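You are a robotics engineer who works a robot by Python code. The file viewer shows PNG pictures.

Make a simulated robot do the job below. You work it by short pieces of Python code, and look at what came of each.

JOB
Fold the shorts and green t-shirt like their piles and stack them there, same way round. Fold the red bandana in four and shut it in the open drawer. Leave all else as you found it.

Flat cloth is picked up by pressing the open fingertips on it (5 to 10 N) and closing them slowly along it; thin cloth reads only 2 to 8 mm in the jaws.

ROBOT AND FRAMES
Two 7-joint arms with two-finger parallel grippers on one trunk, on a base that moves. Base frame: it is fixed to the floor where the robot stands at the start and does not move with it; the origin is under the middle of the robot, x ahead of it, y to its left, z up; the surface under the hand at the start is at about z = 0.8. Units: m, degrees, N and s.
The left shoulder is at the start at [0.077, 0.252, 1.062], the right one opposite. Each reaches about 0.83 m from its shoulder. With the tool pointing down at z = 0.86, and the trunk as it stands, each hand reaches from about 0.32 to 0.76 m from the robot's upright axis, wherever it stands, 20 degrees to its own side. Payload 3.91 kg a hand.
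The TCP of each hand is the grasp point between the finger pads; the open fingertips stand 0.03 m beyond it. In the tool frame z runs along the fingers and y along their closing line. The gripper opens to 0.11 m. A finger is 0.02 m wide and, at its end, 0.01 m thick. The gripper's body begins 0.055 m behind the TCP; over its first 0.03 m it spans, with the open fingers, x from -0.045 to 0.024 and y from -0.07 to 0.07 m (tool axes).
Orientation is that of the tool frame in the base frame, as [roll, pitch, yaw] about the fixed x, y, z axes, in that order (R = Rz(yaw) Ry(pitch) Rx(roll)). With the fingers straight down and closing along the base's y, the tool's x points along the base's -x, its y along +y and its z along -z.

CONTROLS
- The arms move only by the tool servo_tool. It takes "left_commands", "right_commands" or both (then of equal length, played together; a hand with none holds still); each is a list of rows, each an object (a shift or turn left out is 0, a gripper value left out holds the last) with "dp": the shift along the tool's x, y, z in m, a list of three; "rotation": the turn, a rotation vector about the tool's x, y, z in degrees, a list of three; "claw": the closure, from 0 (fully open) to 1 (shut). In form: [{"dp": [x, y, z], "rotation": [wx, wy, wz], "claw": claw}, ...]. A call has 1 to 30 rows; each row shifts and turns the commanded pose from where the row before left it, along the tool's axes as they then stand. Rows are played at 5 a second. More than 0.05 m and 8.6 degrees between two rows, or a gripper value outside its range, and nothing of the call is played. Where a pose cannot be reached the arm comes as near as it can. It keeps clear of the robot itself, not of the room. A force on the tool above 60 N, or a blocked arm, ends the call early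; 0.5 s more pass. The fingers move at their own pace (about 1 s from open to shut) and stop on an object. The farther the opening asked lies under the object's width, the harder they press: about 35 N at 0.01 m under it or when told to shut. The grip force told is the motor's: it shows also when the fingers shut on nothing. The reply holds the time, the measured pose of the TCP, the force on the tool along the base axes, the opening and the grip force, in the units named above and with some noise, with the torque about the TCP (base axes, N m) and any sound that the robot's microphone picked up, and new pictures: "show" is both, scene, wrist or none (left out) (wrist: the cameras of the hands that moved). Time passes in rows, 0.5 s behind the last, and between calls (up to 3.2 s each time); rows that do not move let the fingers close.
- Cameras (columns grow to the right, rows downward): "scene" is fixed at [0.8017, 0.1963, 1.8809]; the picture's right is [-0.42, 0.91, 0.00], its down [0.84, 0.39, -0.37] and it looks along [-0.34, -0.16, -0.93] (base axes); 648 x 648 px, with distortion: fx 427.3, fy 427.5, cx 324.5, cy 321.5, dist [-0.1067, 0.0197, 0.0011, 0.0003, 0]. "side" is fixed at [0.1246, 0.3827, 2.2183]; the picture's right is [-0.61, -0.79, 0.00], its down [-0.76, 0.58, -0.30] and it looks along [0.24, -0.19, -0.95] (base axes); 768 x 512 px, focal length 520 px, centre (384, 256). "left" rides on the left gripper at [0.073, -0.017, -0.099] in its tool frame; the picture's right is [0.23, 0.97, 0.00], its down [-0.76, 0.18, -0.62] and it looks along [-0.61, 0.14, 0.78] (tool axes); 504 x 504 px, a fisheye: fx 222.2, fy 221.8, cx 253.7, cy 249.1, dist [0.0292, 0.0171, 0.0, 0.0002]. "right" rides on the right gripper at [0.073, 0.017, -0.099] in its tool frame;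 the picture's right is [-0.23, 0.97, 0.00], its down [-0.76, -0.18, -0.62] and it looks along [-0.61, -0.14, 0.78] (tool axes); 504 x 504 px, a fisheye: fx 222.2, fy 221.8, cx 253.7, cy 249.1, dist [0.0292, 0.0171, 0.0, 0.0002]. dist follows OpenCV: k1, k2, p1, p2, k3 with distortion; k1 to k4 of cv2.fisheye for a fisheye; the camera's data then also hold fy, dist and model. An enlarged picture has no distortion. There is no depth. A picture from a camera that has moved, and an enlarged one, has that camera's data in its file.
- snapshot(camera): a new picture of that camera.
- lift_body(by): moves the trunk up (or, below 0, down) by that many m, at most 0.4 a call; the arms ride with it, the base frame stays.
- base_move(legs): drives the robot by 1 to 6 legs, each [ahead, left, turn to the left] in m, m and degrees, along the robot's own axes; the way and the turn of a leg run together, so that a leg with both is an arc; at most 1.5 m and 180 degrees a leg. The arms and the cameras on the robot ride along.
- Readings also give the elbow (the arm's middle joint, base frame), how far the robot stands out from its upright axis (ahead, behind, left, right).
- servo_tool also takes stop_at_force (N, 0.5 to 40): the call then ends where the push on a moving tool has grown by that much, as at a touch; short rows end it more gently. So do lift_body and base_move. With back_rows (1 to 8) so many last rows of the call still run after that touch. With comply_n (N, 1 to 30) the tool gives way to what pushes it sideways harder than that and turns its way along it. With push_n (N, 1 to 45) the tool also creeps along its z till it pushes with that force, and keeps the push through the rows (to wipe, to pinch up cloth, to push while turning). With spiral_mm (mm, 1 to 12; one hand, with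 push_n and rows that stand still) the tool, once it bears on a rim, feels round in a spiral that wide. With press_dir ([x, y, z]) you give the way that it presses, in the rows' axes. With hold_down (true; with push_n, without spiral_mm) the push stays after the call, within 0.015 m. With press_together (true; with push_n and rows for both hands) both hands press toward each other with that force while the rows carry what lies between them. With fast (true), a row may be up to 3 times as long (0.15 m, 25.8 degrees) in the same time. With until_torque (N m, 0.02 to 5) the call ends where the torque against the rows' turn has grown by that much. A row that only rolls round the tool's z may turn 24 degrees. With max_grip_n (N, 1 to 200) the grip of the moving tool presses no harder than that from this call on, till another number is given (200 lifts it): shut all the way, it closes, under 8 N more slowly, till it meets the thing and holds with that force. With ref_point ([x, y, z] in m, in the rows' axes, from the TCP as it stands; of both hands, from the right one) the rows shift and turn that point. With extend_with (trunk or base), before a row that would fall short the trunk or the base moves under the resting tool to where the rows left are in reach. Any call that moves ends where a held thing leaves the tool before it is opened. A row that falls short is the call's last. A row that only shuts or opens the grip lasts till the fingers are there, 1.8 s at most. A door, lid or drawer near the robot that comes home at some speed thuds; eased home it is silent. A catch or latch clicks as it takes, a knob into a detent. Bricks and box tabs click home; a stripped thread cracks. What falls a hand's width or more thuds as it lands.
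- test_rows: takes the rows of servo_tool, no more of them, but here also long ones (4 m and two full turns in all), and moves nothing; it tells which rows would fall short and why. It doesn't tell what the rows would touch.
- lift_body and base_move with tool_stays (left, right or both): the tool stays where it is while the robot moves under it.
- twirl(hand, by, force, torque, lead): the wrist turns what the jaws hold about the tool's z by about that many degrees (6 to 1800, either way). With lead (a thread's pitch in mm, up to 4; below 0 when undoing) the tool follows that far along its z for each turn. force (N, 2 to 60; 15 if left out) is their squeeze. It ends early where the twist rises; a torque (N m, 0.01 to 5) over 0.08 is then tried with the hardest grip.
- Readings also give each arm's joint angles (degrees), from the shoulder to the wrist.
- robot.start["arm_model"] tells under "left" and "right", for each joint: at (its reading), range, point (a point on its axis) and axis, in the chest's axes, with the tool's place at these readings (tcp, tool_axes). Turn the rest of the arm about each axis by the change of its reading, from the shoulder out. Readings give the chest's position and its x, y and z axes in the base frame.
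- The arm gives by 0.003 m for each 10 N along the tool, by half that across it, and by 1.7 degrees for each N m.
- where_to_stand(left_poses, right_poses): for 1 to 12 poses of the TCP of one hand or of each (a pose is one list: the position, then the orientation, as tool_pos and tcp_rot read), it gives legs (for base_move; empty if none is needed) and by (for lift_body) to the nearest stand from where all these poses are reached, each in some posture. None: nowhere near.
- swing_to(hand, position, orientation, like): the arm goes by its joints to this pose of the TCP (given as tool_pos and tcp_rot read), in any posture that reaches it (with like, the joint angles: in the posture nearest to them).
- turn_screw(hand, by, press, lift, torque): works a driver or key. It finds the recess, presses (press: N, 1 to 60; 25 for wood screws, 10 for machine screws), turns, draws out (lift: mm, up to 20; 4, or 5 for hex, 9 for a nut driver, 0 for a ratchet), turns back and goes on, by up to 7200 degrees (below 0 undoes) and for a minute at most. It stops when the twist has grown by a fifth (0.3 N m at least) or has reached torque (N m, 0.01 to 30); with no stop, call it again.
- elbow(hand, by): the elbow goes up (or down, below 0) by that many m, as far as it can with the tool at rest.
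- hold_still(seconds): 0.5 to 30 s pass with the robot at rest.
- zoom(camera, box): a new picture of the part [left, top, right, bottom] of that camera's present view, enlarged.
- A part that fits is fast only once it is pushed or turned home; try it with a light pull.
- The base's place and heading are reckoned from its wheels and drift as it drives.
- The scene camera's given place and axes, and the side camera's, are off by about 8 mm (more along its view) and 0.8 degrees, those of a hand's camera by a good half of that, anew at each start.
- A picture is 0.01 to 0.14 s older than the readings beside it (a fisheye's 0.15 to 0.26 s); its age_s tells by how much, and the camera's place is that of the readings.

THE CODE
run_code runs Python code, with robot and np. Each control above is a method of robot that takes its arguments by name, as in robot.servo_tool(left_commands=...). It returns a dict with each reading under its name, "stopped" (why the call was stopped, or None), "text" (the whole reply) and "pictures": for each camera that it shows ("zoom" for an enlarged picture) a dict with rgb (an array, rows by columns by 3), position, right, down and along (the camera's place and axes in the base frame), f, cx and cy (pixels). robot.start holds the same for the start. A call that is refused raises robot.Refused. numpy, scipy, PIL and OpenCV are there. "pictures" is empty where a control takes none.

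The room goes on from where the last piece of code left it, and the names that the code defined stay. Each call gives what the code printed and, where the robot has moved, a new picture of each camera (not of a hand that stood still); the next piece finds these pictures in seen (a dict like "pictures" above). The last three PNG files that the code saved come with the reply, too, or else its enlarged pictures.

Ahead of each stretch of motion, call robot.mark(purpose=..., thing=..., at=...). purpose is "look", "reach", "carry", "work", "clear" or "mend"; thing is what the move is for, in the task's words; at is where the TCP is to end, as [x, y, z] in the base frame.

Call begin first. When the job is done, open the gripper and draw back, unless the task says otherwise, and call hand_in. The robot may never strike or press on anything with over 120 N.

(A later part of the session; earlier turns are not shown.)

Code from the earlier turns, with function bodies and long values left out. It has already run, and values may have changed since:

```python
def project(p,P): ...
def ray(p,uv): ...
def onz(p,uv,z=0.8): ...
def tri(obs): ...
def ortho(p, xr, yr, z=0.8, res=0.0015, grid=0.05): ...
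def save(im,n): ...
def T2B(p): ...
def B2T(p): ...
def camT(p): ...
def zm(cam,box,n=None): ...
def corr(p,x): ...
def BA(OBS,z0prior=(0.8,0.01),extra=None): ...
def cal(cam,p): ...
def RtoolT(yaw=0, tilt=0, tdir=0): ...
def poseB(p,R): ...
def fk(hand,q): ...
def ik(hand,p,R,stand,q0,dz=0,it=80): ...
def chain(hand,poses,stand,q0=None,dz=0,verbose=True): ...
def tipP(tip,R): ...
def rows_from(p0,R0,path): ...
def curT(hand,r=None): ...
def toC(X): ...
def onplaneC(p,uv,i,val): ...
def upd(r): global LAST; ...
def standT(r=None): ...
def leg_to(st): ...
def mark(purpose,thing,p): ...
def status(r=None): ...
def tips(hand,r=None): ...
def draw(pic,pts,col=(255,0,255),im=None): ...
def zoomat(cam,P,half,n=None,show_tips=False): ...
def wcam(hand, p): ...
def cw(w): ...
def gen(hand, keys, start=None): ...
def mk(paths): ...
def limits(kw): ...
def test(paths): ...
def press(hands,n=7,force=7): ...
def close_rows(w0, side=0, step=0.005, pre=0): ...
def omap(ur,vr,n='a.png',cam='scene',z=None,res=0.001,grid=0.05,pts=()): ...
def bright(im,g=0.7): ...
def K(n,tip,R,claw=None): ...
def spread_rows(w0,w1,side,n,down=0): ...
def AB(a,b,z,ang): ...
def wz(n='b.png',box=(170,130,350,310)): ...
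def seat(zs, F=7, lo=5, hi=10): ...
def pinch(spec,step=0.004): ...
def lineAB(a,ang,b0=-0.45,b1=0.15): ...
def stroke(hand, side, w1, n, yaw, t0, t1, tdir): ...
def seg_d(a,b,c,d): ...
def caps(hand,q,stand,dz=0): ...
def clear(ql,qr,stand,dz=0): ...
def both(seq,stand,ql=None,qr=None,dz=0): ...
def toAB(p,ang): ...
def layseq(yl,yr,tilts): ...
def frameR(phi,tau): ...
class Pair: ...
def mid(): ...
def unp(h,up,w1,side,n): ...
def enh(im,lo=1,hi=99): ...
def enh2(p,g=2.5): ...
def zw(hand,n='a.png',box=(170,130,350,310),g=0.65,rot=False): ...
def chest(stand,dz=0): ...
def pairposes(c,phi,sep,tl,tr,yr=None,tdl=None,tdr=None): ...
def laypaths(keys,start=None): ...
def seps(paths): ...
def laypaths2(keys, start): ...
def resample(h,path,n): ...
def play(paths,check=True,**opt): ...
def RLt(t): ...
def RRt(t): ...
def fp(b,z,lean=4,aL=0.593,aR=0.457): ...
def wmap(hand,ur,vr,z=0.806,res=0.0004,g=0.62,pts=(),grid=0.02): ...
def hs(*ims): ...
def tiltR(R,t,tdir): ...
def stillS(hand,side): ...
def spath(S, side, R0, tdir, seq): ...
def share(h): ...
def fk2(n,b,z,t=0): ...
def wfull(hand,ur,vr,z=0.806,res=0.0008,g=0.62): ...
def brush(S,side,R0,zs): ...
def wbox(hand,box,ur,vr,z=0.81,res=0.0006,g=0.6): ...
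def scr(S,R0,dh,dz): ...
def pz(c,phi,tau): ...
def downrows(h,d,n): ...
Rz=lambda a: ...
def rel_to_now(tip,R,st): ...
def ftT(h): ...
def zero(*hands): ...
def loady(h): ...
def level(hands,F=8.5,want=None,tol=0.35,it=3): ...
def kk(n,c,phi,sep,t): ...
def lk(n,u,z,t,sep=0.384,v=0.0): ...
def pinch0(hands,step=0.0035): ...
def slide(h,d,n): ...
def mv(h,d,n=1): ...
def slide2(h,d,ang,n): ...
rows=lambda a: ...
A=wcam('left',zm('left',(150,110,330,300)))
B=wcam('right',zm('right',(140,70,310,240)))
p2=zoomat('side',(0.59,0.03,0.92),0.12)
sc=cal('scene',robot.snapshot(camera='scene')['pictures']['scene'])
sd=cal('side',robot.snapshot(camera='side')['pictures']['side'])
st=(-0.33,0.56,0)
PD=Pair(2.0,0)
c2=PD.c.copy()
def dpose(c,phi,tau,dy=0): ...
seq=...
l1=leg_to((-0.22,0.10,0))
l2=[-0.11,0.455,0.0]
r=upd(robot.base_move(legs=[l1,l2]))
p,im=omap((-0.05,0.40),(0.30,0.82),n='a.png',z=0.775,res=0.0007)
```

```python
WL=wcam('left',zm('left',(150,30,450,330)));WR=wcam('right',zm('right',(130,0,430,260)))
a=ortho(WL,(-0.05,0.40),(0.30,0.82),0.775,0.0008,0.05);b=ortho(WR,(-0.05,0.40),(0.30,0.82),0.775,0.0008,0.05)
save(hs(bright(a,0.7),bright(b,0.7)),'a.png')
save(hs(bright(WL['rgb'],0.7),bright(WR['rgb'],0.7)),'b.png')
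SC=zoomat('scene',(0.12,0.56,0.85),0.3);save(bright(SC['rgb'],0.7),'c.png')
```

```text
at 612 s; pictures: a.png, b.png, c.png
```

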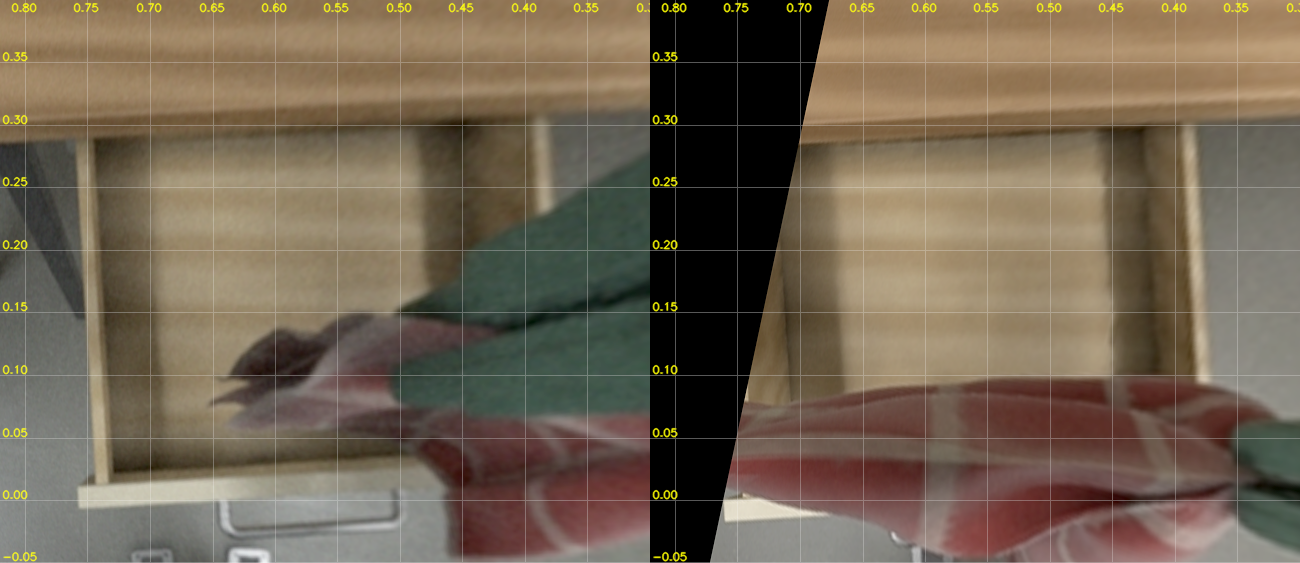

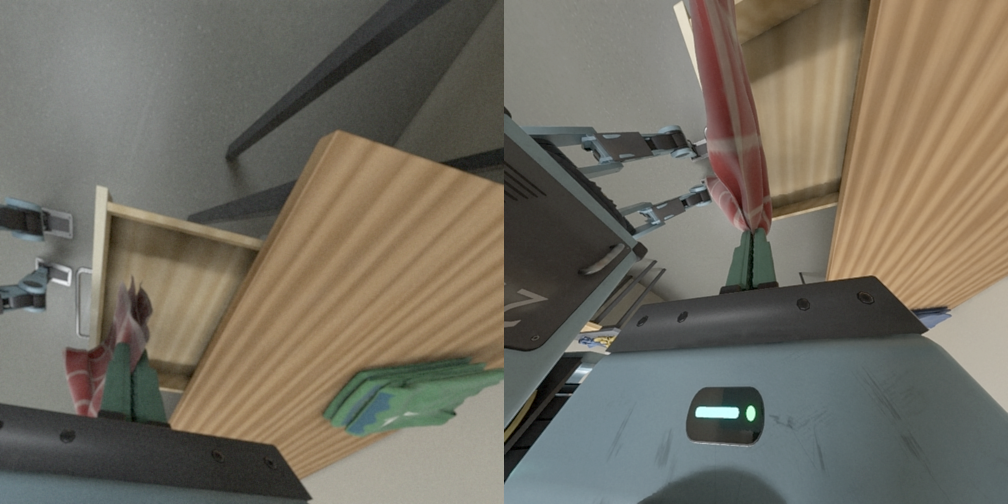

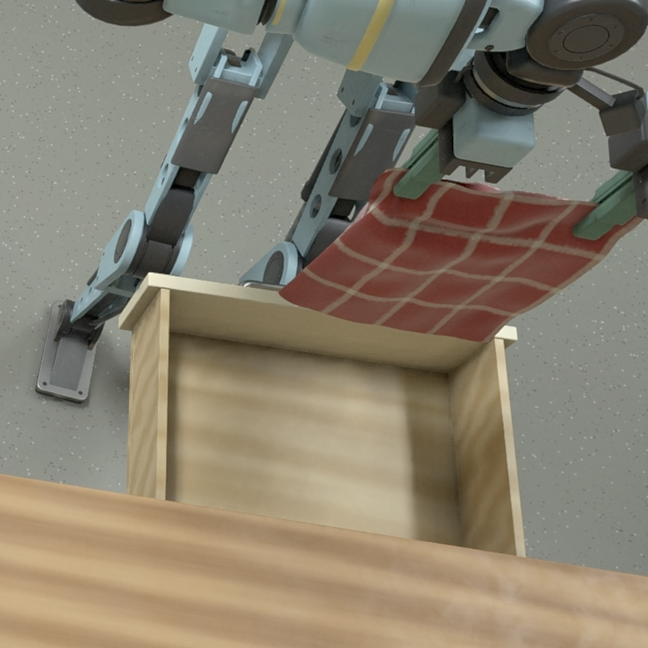

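```python
PD=Pair(0,0);c2=PD.c.copy();print(c2)
keysA=[(5,(0.0,0.56,0.99),0,0,0.001),(8,(-0.012,0.561,0.945),0,0,0.002),(11,(0.025,0.563,0.905),0,0,0.002),(16,(0.115,0.566,0.835),0.5,3,0.002)]
PA=PD.paths(keysA,(c2,0,0,0))
print(limits(mk(PA)));print(robot.test_rows(**mk(PA))['text'])
keysB=keysA+[(21,(0.195,0.569,0.765),1,10,0.002),(26,(0.235,0.571,0.712),1,15,0.002)]
PB=PD.paths(keysB,(c2,0,0,0))
print(limits(mk(PB)));print(robot.test_rows(**mk(PB))['text'])
print(np.round(PB['left'][-1][1][:,2],2))
```

```text
[0.069  0.557  1.0345]
{'left_commands': (16, np.float64(0.028), np.float64(0.9)), 'right_commands': (16, np.float64(0.028), np.float64(0.9))}
every row is in reach
{'left_commands': (26, np.float64(0.023), np.float64(1.6)), 'right_commands': (26, np.float64(0.024), np.float64(1.6))}
every row is in reach
[ 0.25 -0.   -0.97]
at 612 s; pictures: scene, side
```

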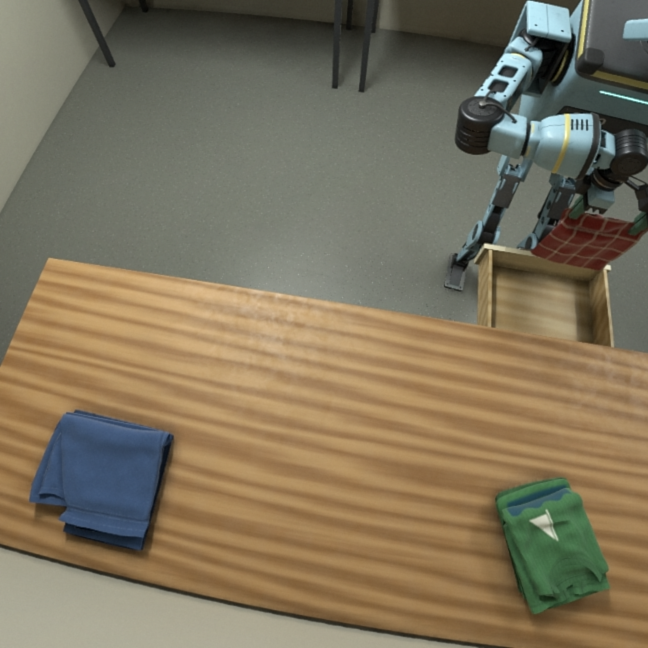

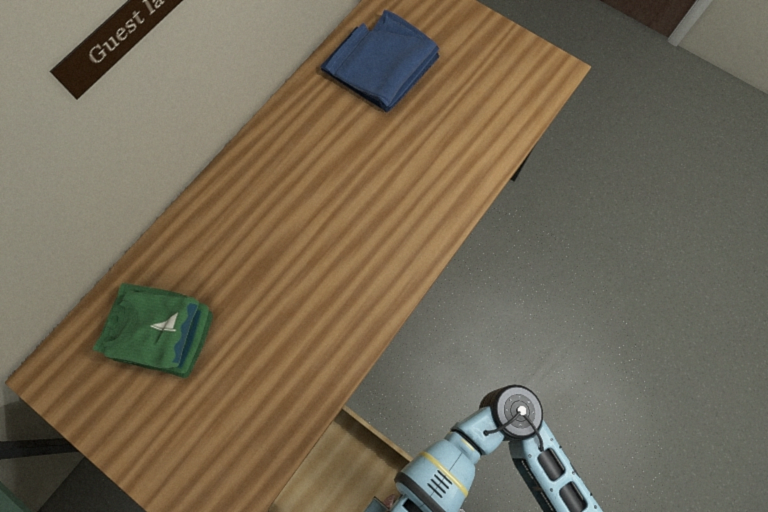

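```python
keysA=[(5,(0.0,0.56,0.99),0,0,0.001),(8,(-0.012,0.561,0.945),0,0,0.002),(11,(0.018,0.562,0.897),0,0,0.002),(16,(0.09,0.565,0.825),0.5,4,0.002)]
PA=PD.paths(keysA,(c2,0,0,0))
mark('carry','red bandana',(0.23,0.648,0.74))
play(PA)
status()
wz('b.png',(60,40,400,380))
SC=zoomat('scene',(0.12,0.56,0.8),0.25);save(bright(SC['rgb'],0.7),'c.png')
```

```text
{'left_commands': (16, np.float64(0.025), np.float64(1.1)), 'right_commands': (16, np.float64(0.025), np.float64(1.1))} left hand would fall short: row 10, 11, 12, 13, 14, 16 (row 10: joint 3, 7 at its end (1 is at the shoulder); short by 0.021 m and 0.0 degrees; another posture of the arm reaches the last pose; with extend_with the robot looks for a place from which the rows are in reach)
Traceback (most recent call last):
  File "code219", line 5, in <module>
    play(PA)
    ~~~~^^^^
  File "code89", line 18, in play
    r=play1({h:p[a:b] for h,p in paths.items()},check,**opt)
  File "code28", line 11, in play
    print(limits(kw),t);raise RuntimeError('would fall short')
                        ^^^^^^^^^^^^^^^^^^^^^^^^^^^^^^^^^^^^^^
RuntimeError: would fall short
at 612 s; pictures: scene, side
```

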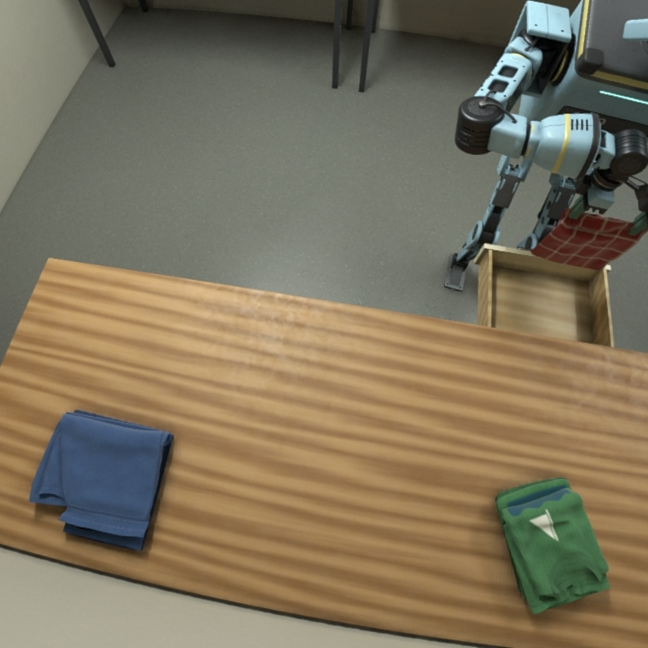

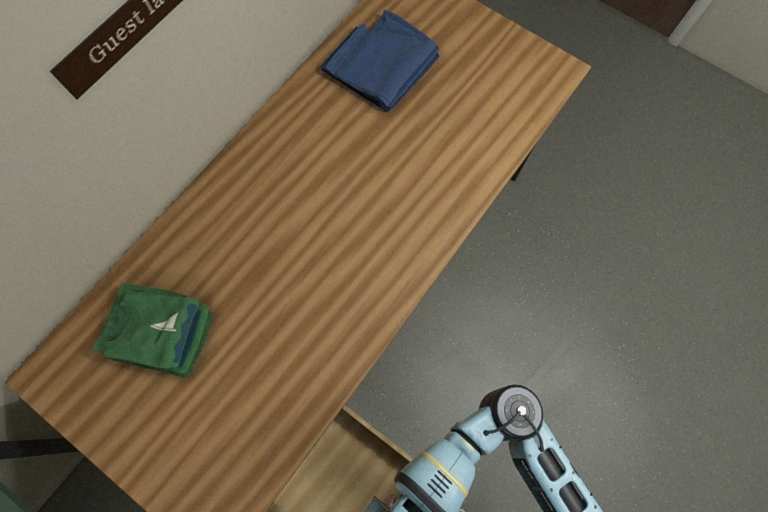

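```python
for t0 in(-12,-20):
    keysA=[(5,(0.0,0.56,0.99),0,t0*0.8,0.001),(8,(-0.012,0.561,0.945),0,t0,0.002),(11,(0.018,0.562,0.897),0,t0,0.002),(16,(0.09,0.565,0.825),0.5,t0*0.6,0.002)]
    keysB=keysA+[(20,(0.15,0.567,0.765),1,0,0.002),(24,(0.20,0.569,0.725),1,10,0.002),(28,(0.235,0.571,0.712),1,15,0.002)]
    for k in(keysA,keysB):
        P=PD.paths(k,(c2,0,0,0));print(t0,limits(mk(P))['left_commands'],robot.test_rows(**mk(P))['text'])
```

```text
-12 (16, np.float64(0.025), np.float64(2.4)) every row is in reach
-12 (28, np.float64(0.021), np.float64(2.8)) every row is in reach
-20 (16, np.float64(0.024), np.float64(4.0)) every row is in reach
-20 (28, np.float64(0.021), np.float64(4.0)) every row is in reach
at 612 s; pictures: scene, side
```

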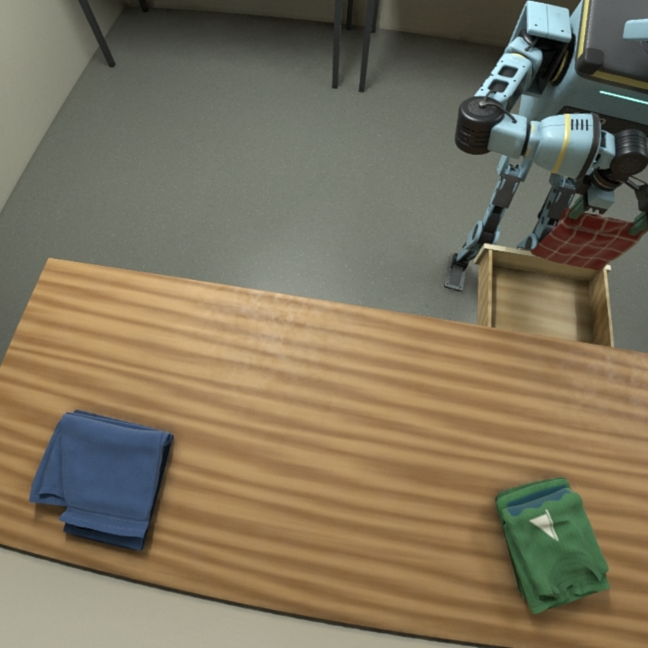

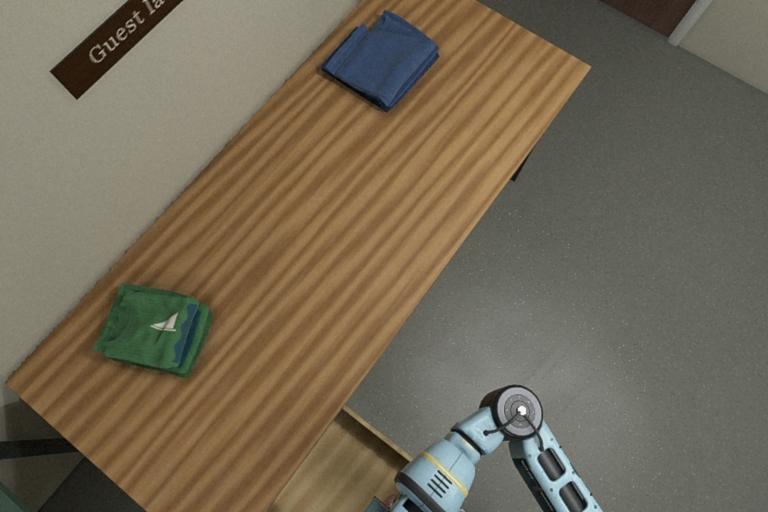

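```python
t0=-15
keysA=[(5,(0.0,0.56,0.99),0,t0*0.8,0.001),(8,(-0.012,0.561,0.945),0,t0,0.002),(11,(0.018,0.562,0.897),0,t0,0.002),(16,(0.09,0.565,0.825),0.5,t0*0.6,0.002)]
PA=PD.paths(keysA,(c2,0,0,0))
mark('carry','red bandana',(0.23,0.648,0.74))
play(PA)
status()
wz('b.png',(60,40,400,380))
SC=zoomat('scene',(0.12,0.56,0.8),0.25);save(bright(SC['rgb'],0.7),'c.png')
```

```text
t 615.2 stand [-0.332  0.553  0.5  ] chest z 1.2042
left tcp [0.0965 0.6444 0.8519] tip [0.0916 0.6443 0.8223] z [-0.16 -0.   -0.99] F [-0.4 -0.6  0.3] w 0.0028 gf 35.0 [ 115.   18. -125.   97.  -78.   59.  162.]
right tcp [0.0929 0.4869 0.8572] tip [0.0878 0.487  0.8276] z [-0.17  0.   -0.99] F [-0.5  1.  -0.2] w 0.003 gf 34.2 [ 91.  23. -92.  96. -99.  86. -18.]
at 616 s; pictures: scene, right, left, side, b.png, c.png
```

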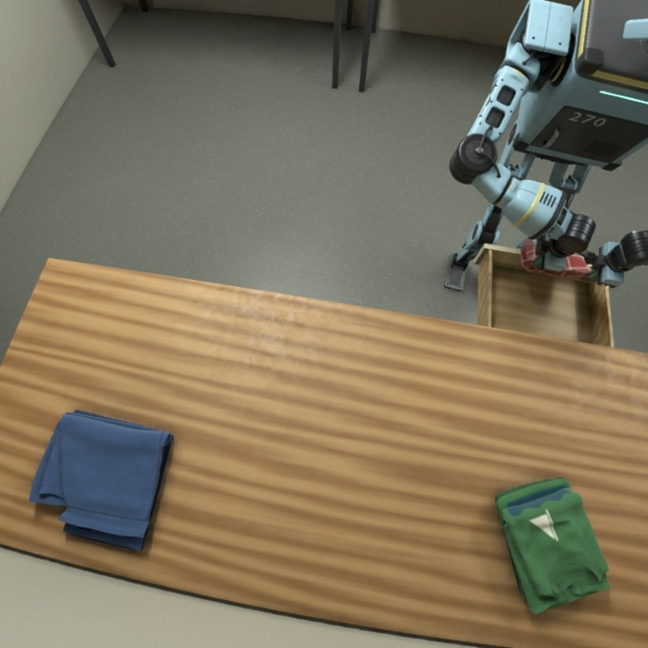

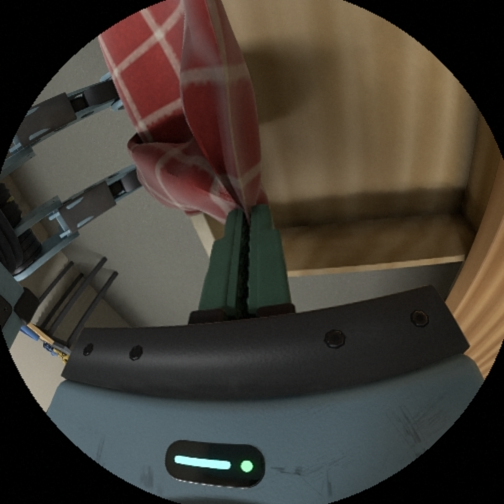

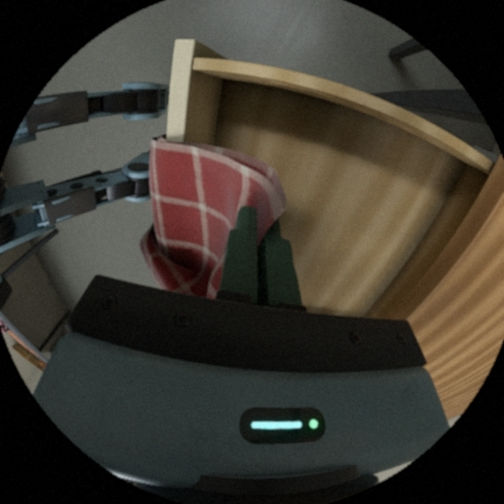

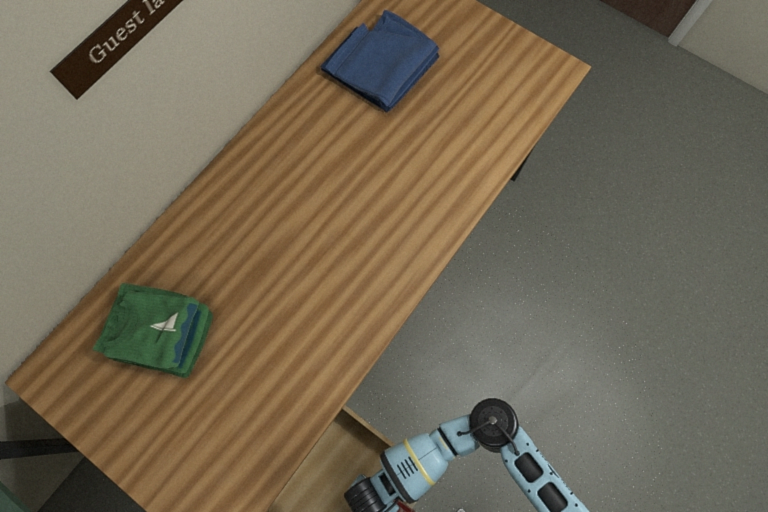

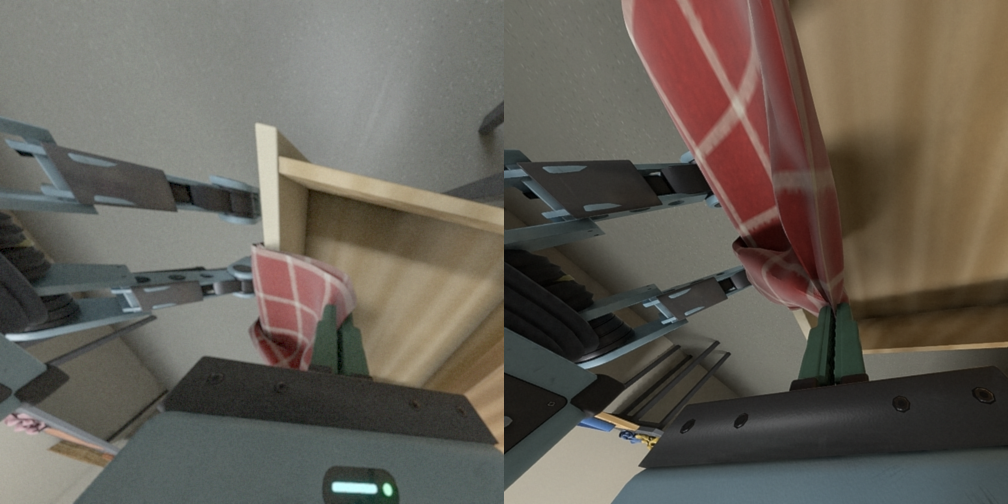

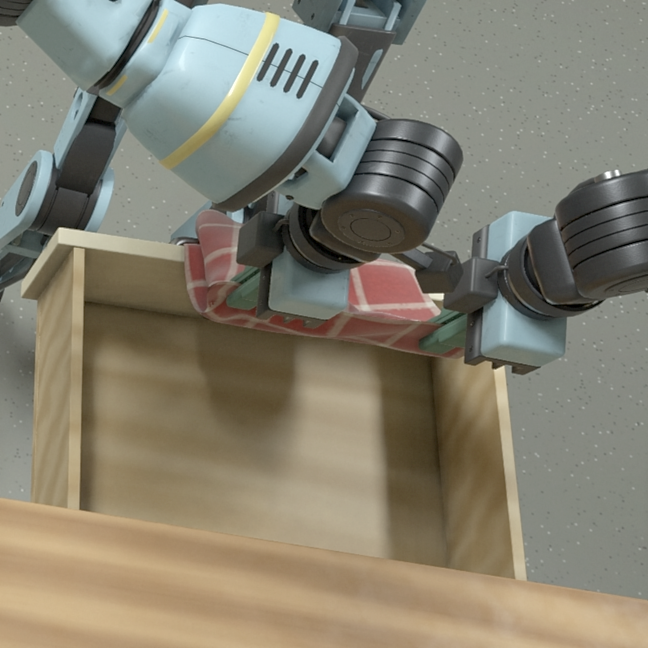

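```python
B=wcam('right',zm('right',(110,90,290,270)));A=wcam('left',zm('left',(120,120,310,310)))
save(hs(bright(A['rgb'],0.6),bright(B['rgb'],0.6)),'b.png')
WL=wcam('left',robot.snapshot(camera='left')['pictures']['left']);WR=wcam('right',robot.snapshot(camera='right')['pictures']['right'])
a=ortho(WL,(-0.05,0.40),(0.30,0.82),0.775,0.0008,0.05);b=ortho(WR,(-0.05,0.40),(0.30,0.82),0.775,0.0008,0.05)
save(hs(bright(a,0.7),bright(b,0.7)),'a.png')
a=ortho(WL,(-0.05,0.40),(0.30,0.82),0.69,0.0008,0.05);b=ortho(WR,(-0.05,0.40),(0.30,0.82),0.69,0.0008,0.05)
save(hs(bright(a,0.55),bright(b,0.55)),'c.png')
```

```text
at 616 s; pictures: b.png, a.png, c.png
```

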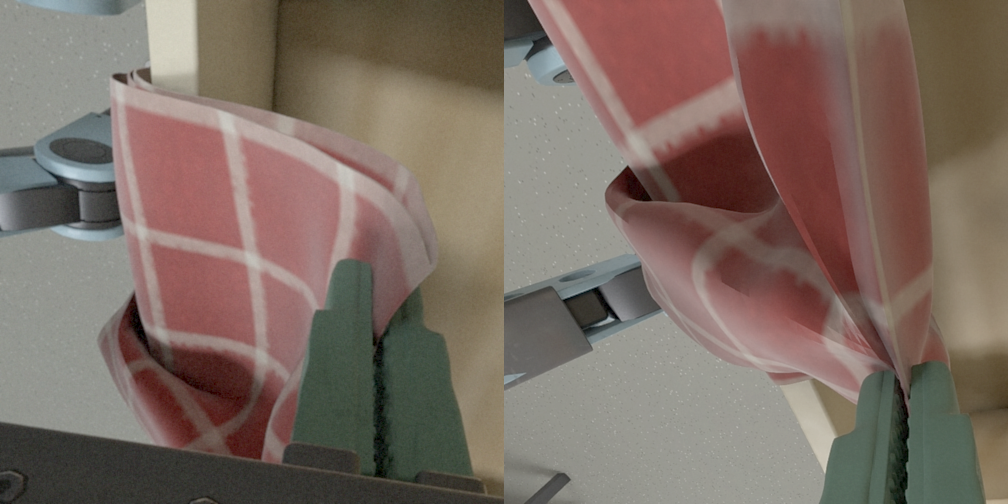

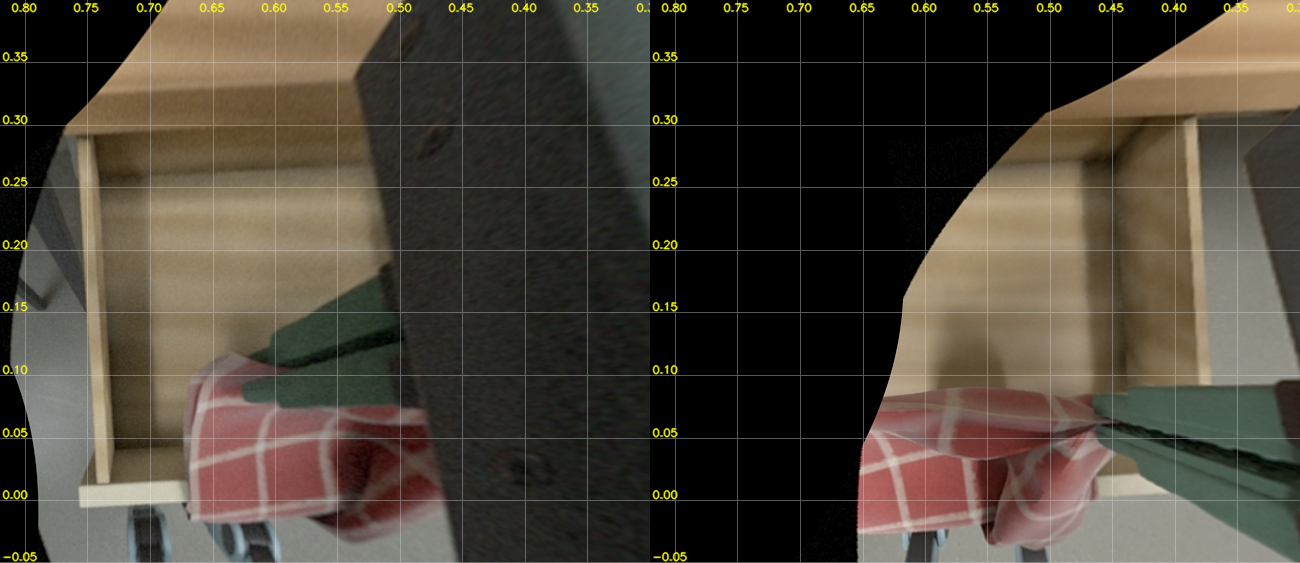

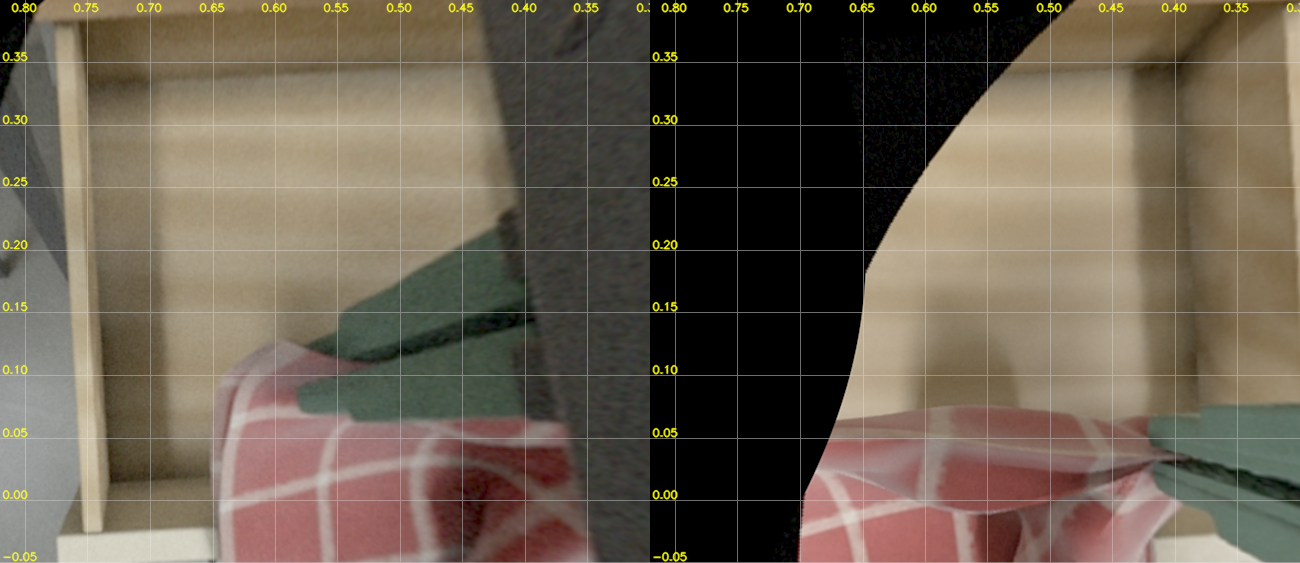

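```python
keysB=[(4,(0.14,0.567,0.772),1,0,0.002),(8,(0.19,0.569,0.728),1,9,0.002),(14,(0.236,0.571,0.710),1,16,0.002)]
PB=PD.paths(keysB,((0.09,0.565,0.825),0.5,t0*0.6,0.002))
play(PB)
status()
wz('b.png',(60,40,400,380))
SC=zoomat('scene',(0.15,0.56,0.75),0.25);save(bright(SC['rgb'],0.7),'c.png')
WL=wcam('left',robot.snapshot(camera='left')['pictures']['left']);WR=wcam('right',robot.snapshot(camera='right')['pictures']['right'])
a=ortho(WL,(-0.02,0.36),(0.36,0.76),0.695,0.0007,0.05);b=ortho(WR,(-0.02,0.36),(0.36,0.76),0.695,0.0007,0.05)
save(hs(bright(a,0.55),bright(b,0.55)),'a.png')
```

```text
t 618.6 stand [-0.332  0.553  0.5  ] chest z 1.2038
left tcp [0.2302 0.65   0.7379] tip [0.2381 0.65   0.709 ] z [ 0.27 -0.   -0.96] F [-0.4 -2.   0.3] w 0.0028 gf 34.4 [  95.   13. -118.   68. -111.   49.  163.]
right tcp [0.2259 0.4927 0.7408] tip [0.2339 0.4929 0.7119] z [ 0.27  0.01 -0.96] F [-0.4  2.5  0.4] w 0.003 gf 33.9 [  84.   13.  -98.   67. -125.   61.  -26.]
at 619 s; pictures: scene, right, left, side, b.png, c.png, a.png
```

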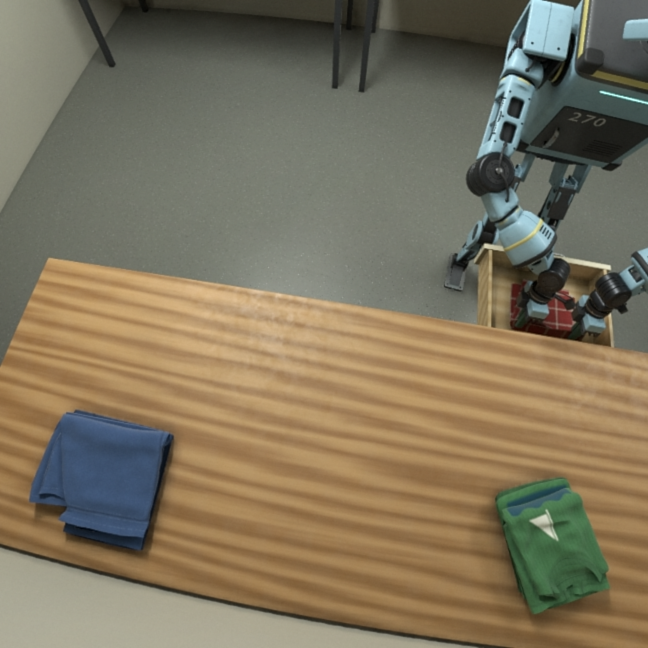

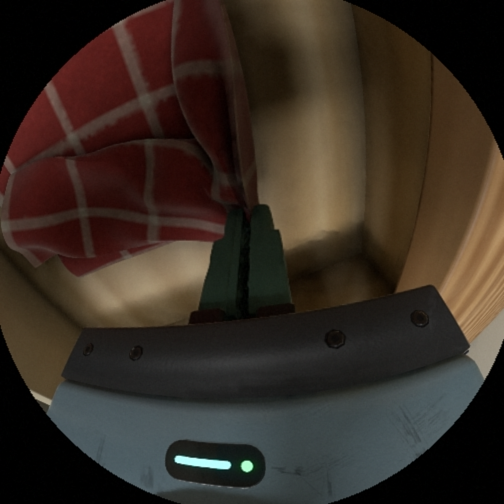

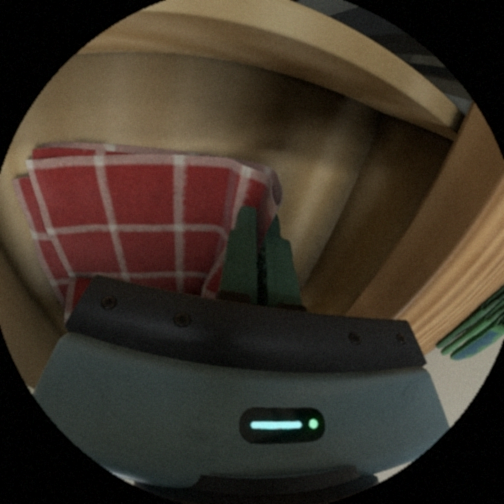

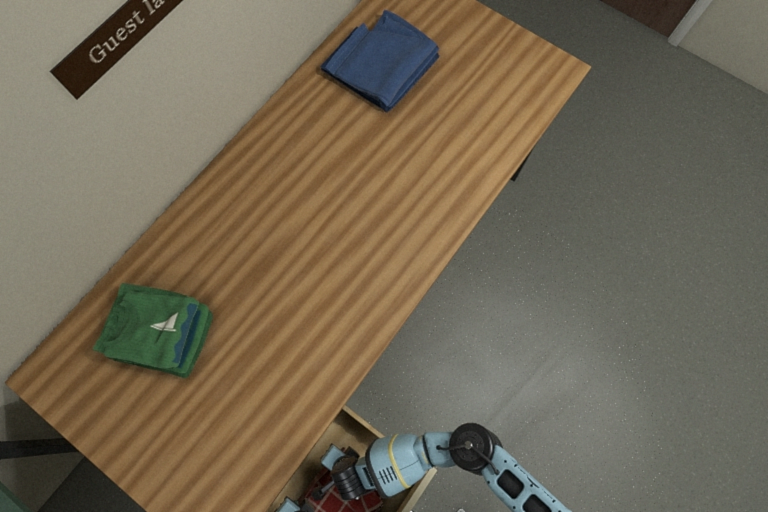

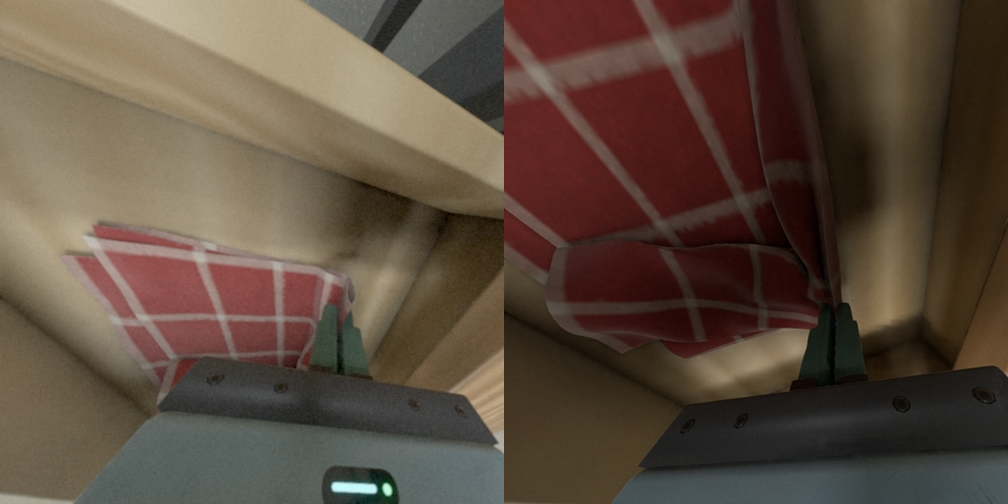

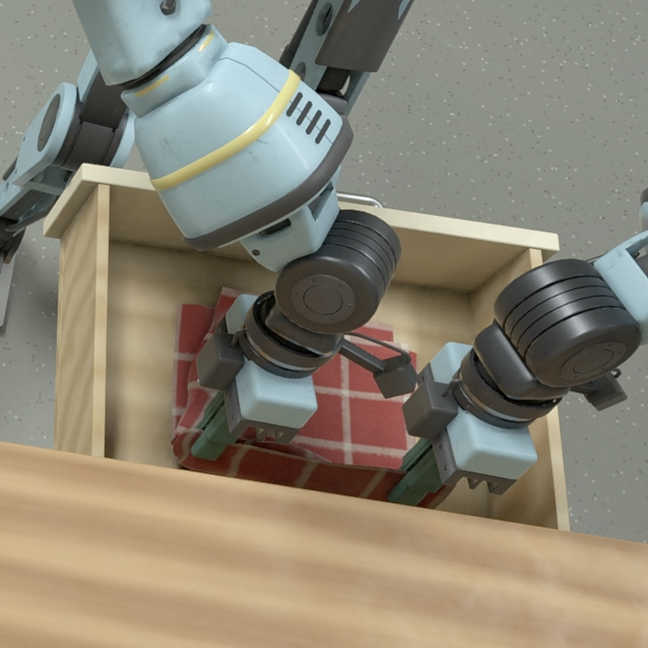

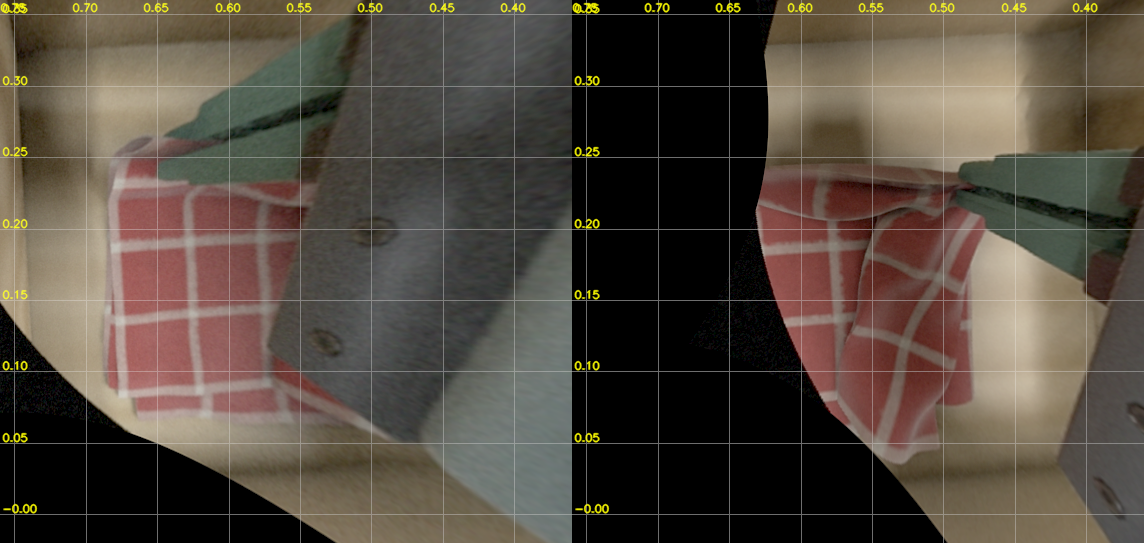

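```python
keysC=[(2,(0.240,0.571,0.707),1,16,0.001),(5,(0.256,0.572,0.718),1,17,0.001),(8,(0.263,0.572,0.745),1,19,0.001),(11,(0.245,0.571,0.79),1,17,0.002),(15,(0.19,0.569,0.83),1,10,0.01)]
PC=PD.paths(keysC,((0.236,0.571,0.710),1,16,0.002))
PC={h:[(p,R,cw(0.016)) for p,R,_ in v] for h,v in PC.items()}
mark('clear','red bandana',(0.19,0.655,0.86))
play(PC)
status()
SC=zoomat('scene',(0.15,0.56,0.75),0.25);save(bright(SC['rgb'],0.7),'c.png')
WL=wcam('left',robot.snapshot(camera='left')['pictures']['left']);WR=wcam('right',robot.snapshot(camera='right')['pictures']['right'])
a=ortho(WL,(-0.02,0.36),(0.36,0.76),0.695,0.0007,0.05);b=ortho(WR,(-0.02,0.36),(0.36,0.76),0.695,0.0007,0.05)
save(hs(bright(a,0.55),bright(b,0.55)),'a.png')
```

```text
t 622.2 stand [-0.332  0.553  0.5  ] chest z 1.2037
left tcp [0.1869 0.6566 0.8585] tip [0.192  0.6566 0.8289] z [ 0.17  0.   -0.99] F [-0.1 -0.4  0.5] w 0.0158 gf 0.0 [ 109.   22. -115.   92. -103.   62.  166.]
right tcp [0.1825 0.4821 0.8604] tip [0.1875 0.482  0.8308] z [ 0.17 -0.01 -0.99] F [-0.3  0.6 -0.3] w 0.016 gf 0.0 [  94.   22.  -95.   90. -114.   77.  -20.]
at 622 s; pictures: scene, right, left, side, c.png, a.png
```

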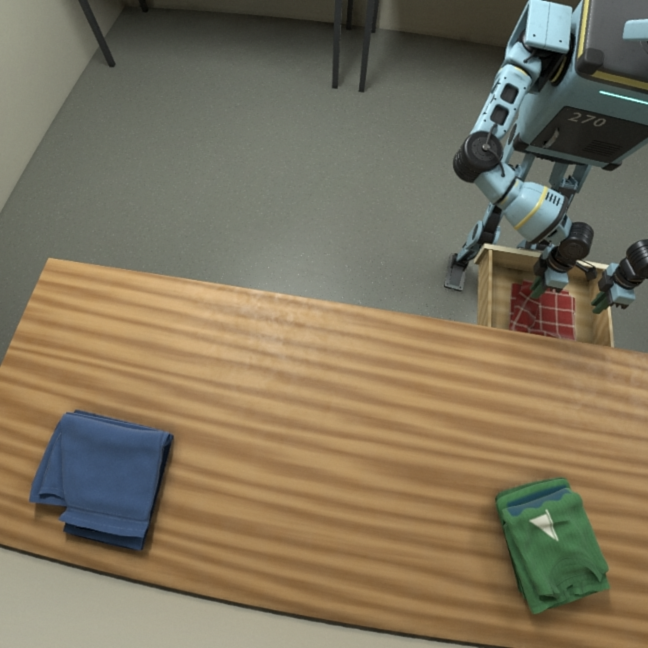

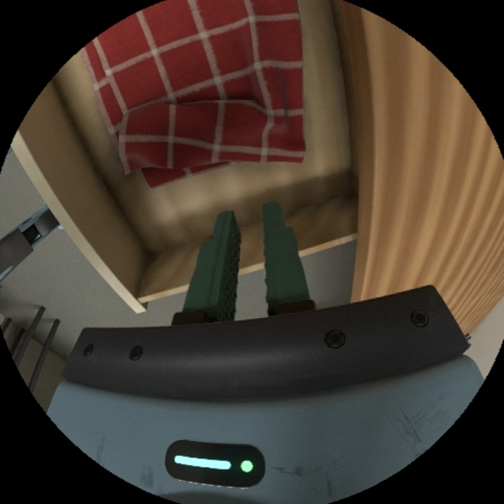

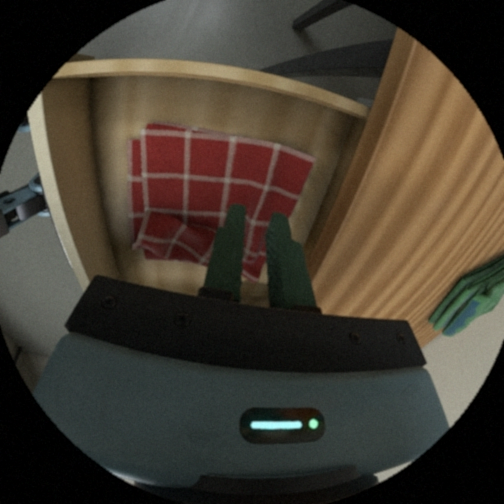

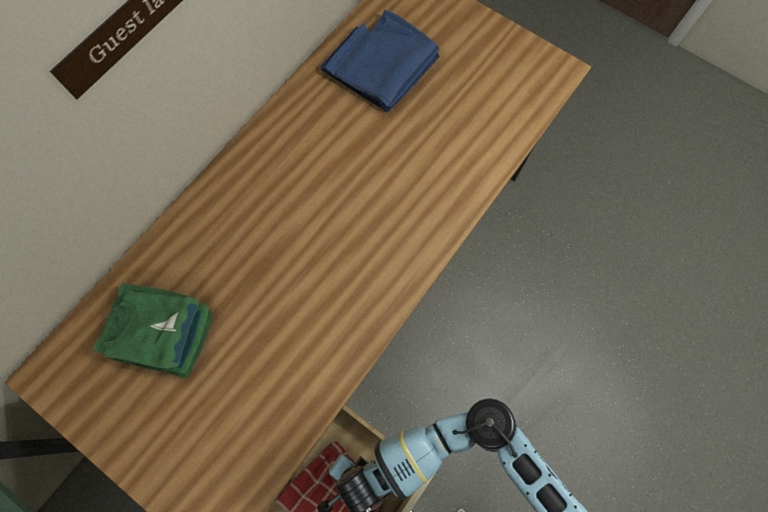

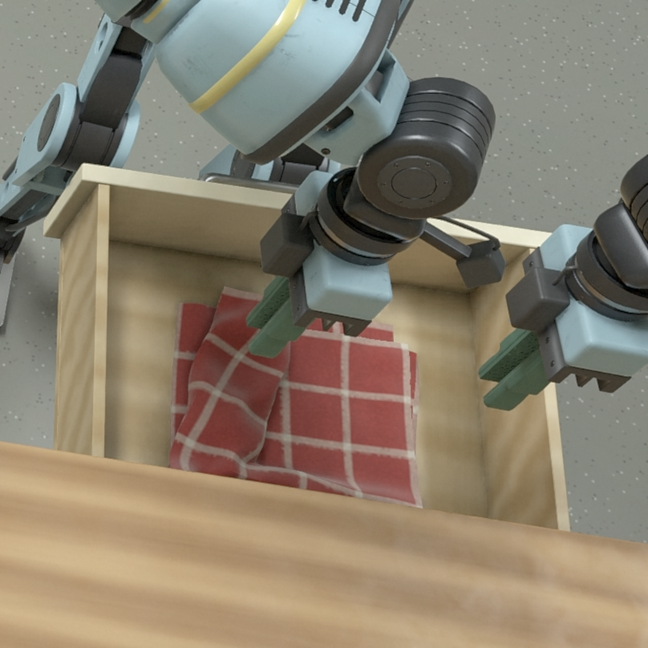

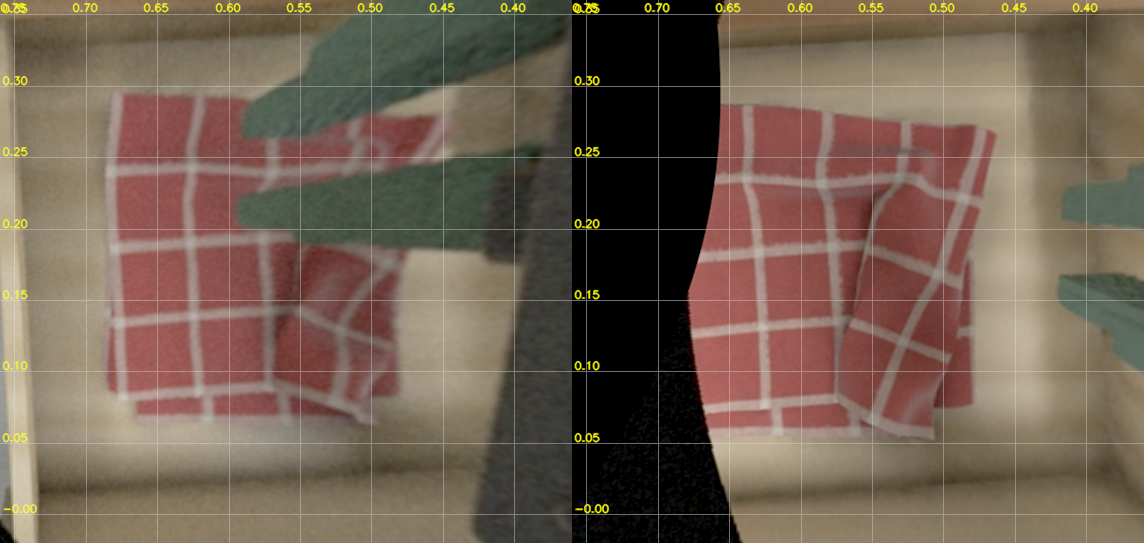

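```python
RLd=RtoolT(270,18,180);RRd=RtoolT(-90,18,180)
print(np.round(RLd,2),np.round(curT('left')[1],2))
P={'left':gen('left',[K(5,(0.135,0.668,0.785),RtoolT(270,8,180),1.0),K(10,(0.108,0.672,0.716),RLd,1.0)]),
   'right':gen('right',[K(5,(0.105,0.508,0.79),RtoolT(-90,10,180),1.0),K(10,(0.069,0.517,0.720),RRd,1.0)])}
print(robot.test_rows(**mk(P))['text'])
mark('mend','red bandana',(0.075,0.465,0.725))
play(P)
status()
a=wbox('left',(150,100,360,300),(0.02,0.20),(0.56,0.74),z=0.693,res=0.0004)
b=wbox('right',(150,100,360,300),(0.0,0.18),(0.43,0.61),z=0.695,res=0.0004)
save(hs(a,b),'a.png')
```

```text
[[ 0.    0.95 -0.31]
 [ 1.   -0.    0.  ]
 [-0.   -0.31 -0.95]] [[-0.03  0.98  0.17]
 [ 1.    0.03  0.  ]
 [-0.    0.17 -0.99]]
every row is in reach
t 624.6 stand [-0.332  0.553  0.5  ] chest z 1.2037
left tcp [0.1168 0.6712 0.7451] tip [0.1075 0.6711 0.7166] z [-0.31 -0.   -0.95] F [0.2 0.  0.6] w 0.0 gf 27.1 [  93.   18. -113.   72.  -82.   69.  142.]
right tcp [0.078  0.5178 0.749 ] tip [0.0687 0.5179 0.7205] z [-0.31  0.   -0.95] F [-0.1  0.5 -0.2] w 0.0 gf 27.4 [ 81.  13. -95.  76. -99.  80. -25.]
at 625 s; pictures: scene, right, left, side, a.png
```

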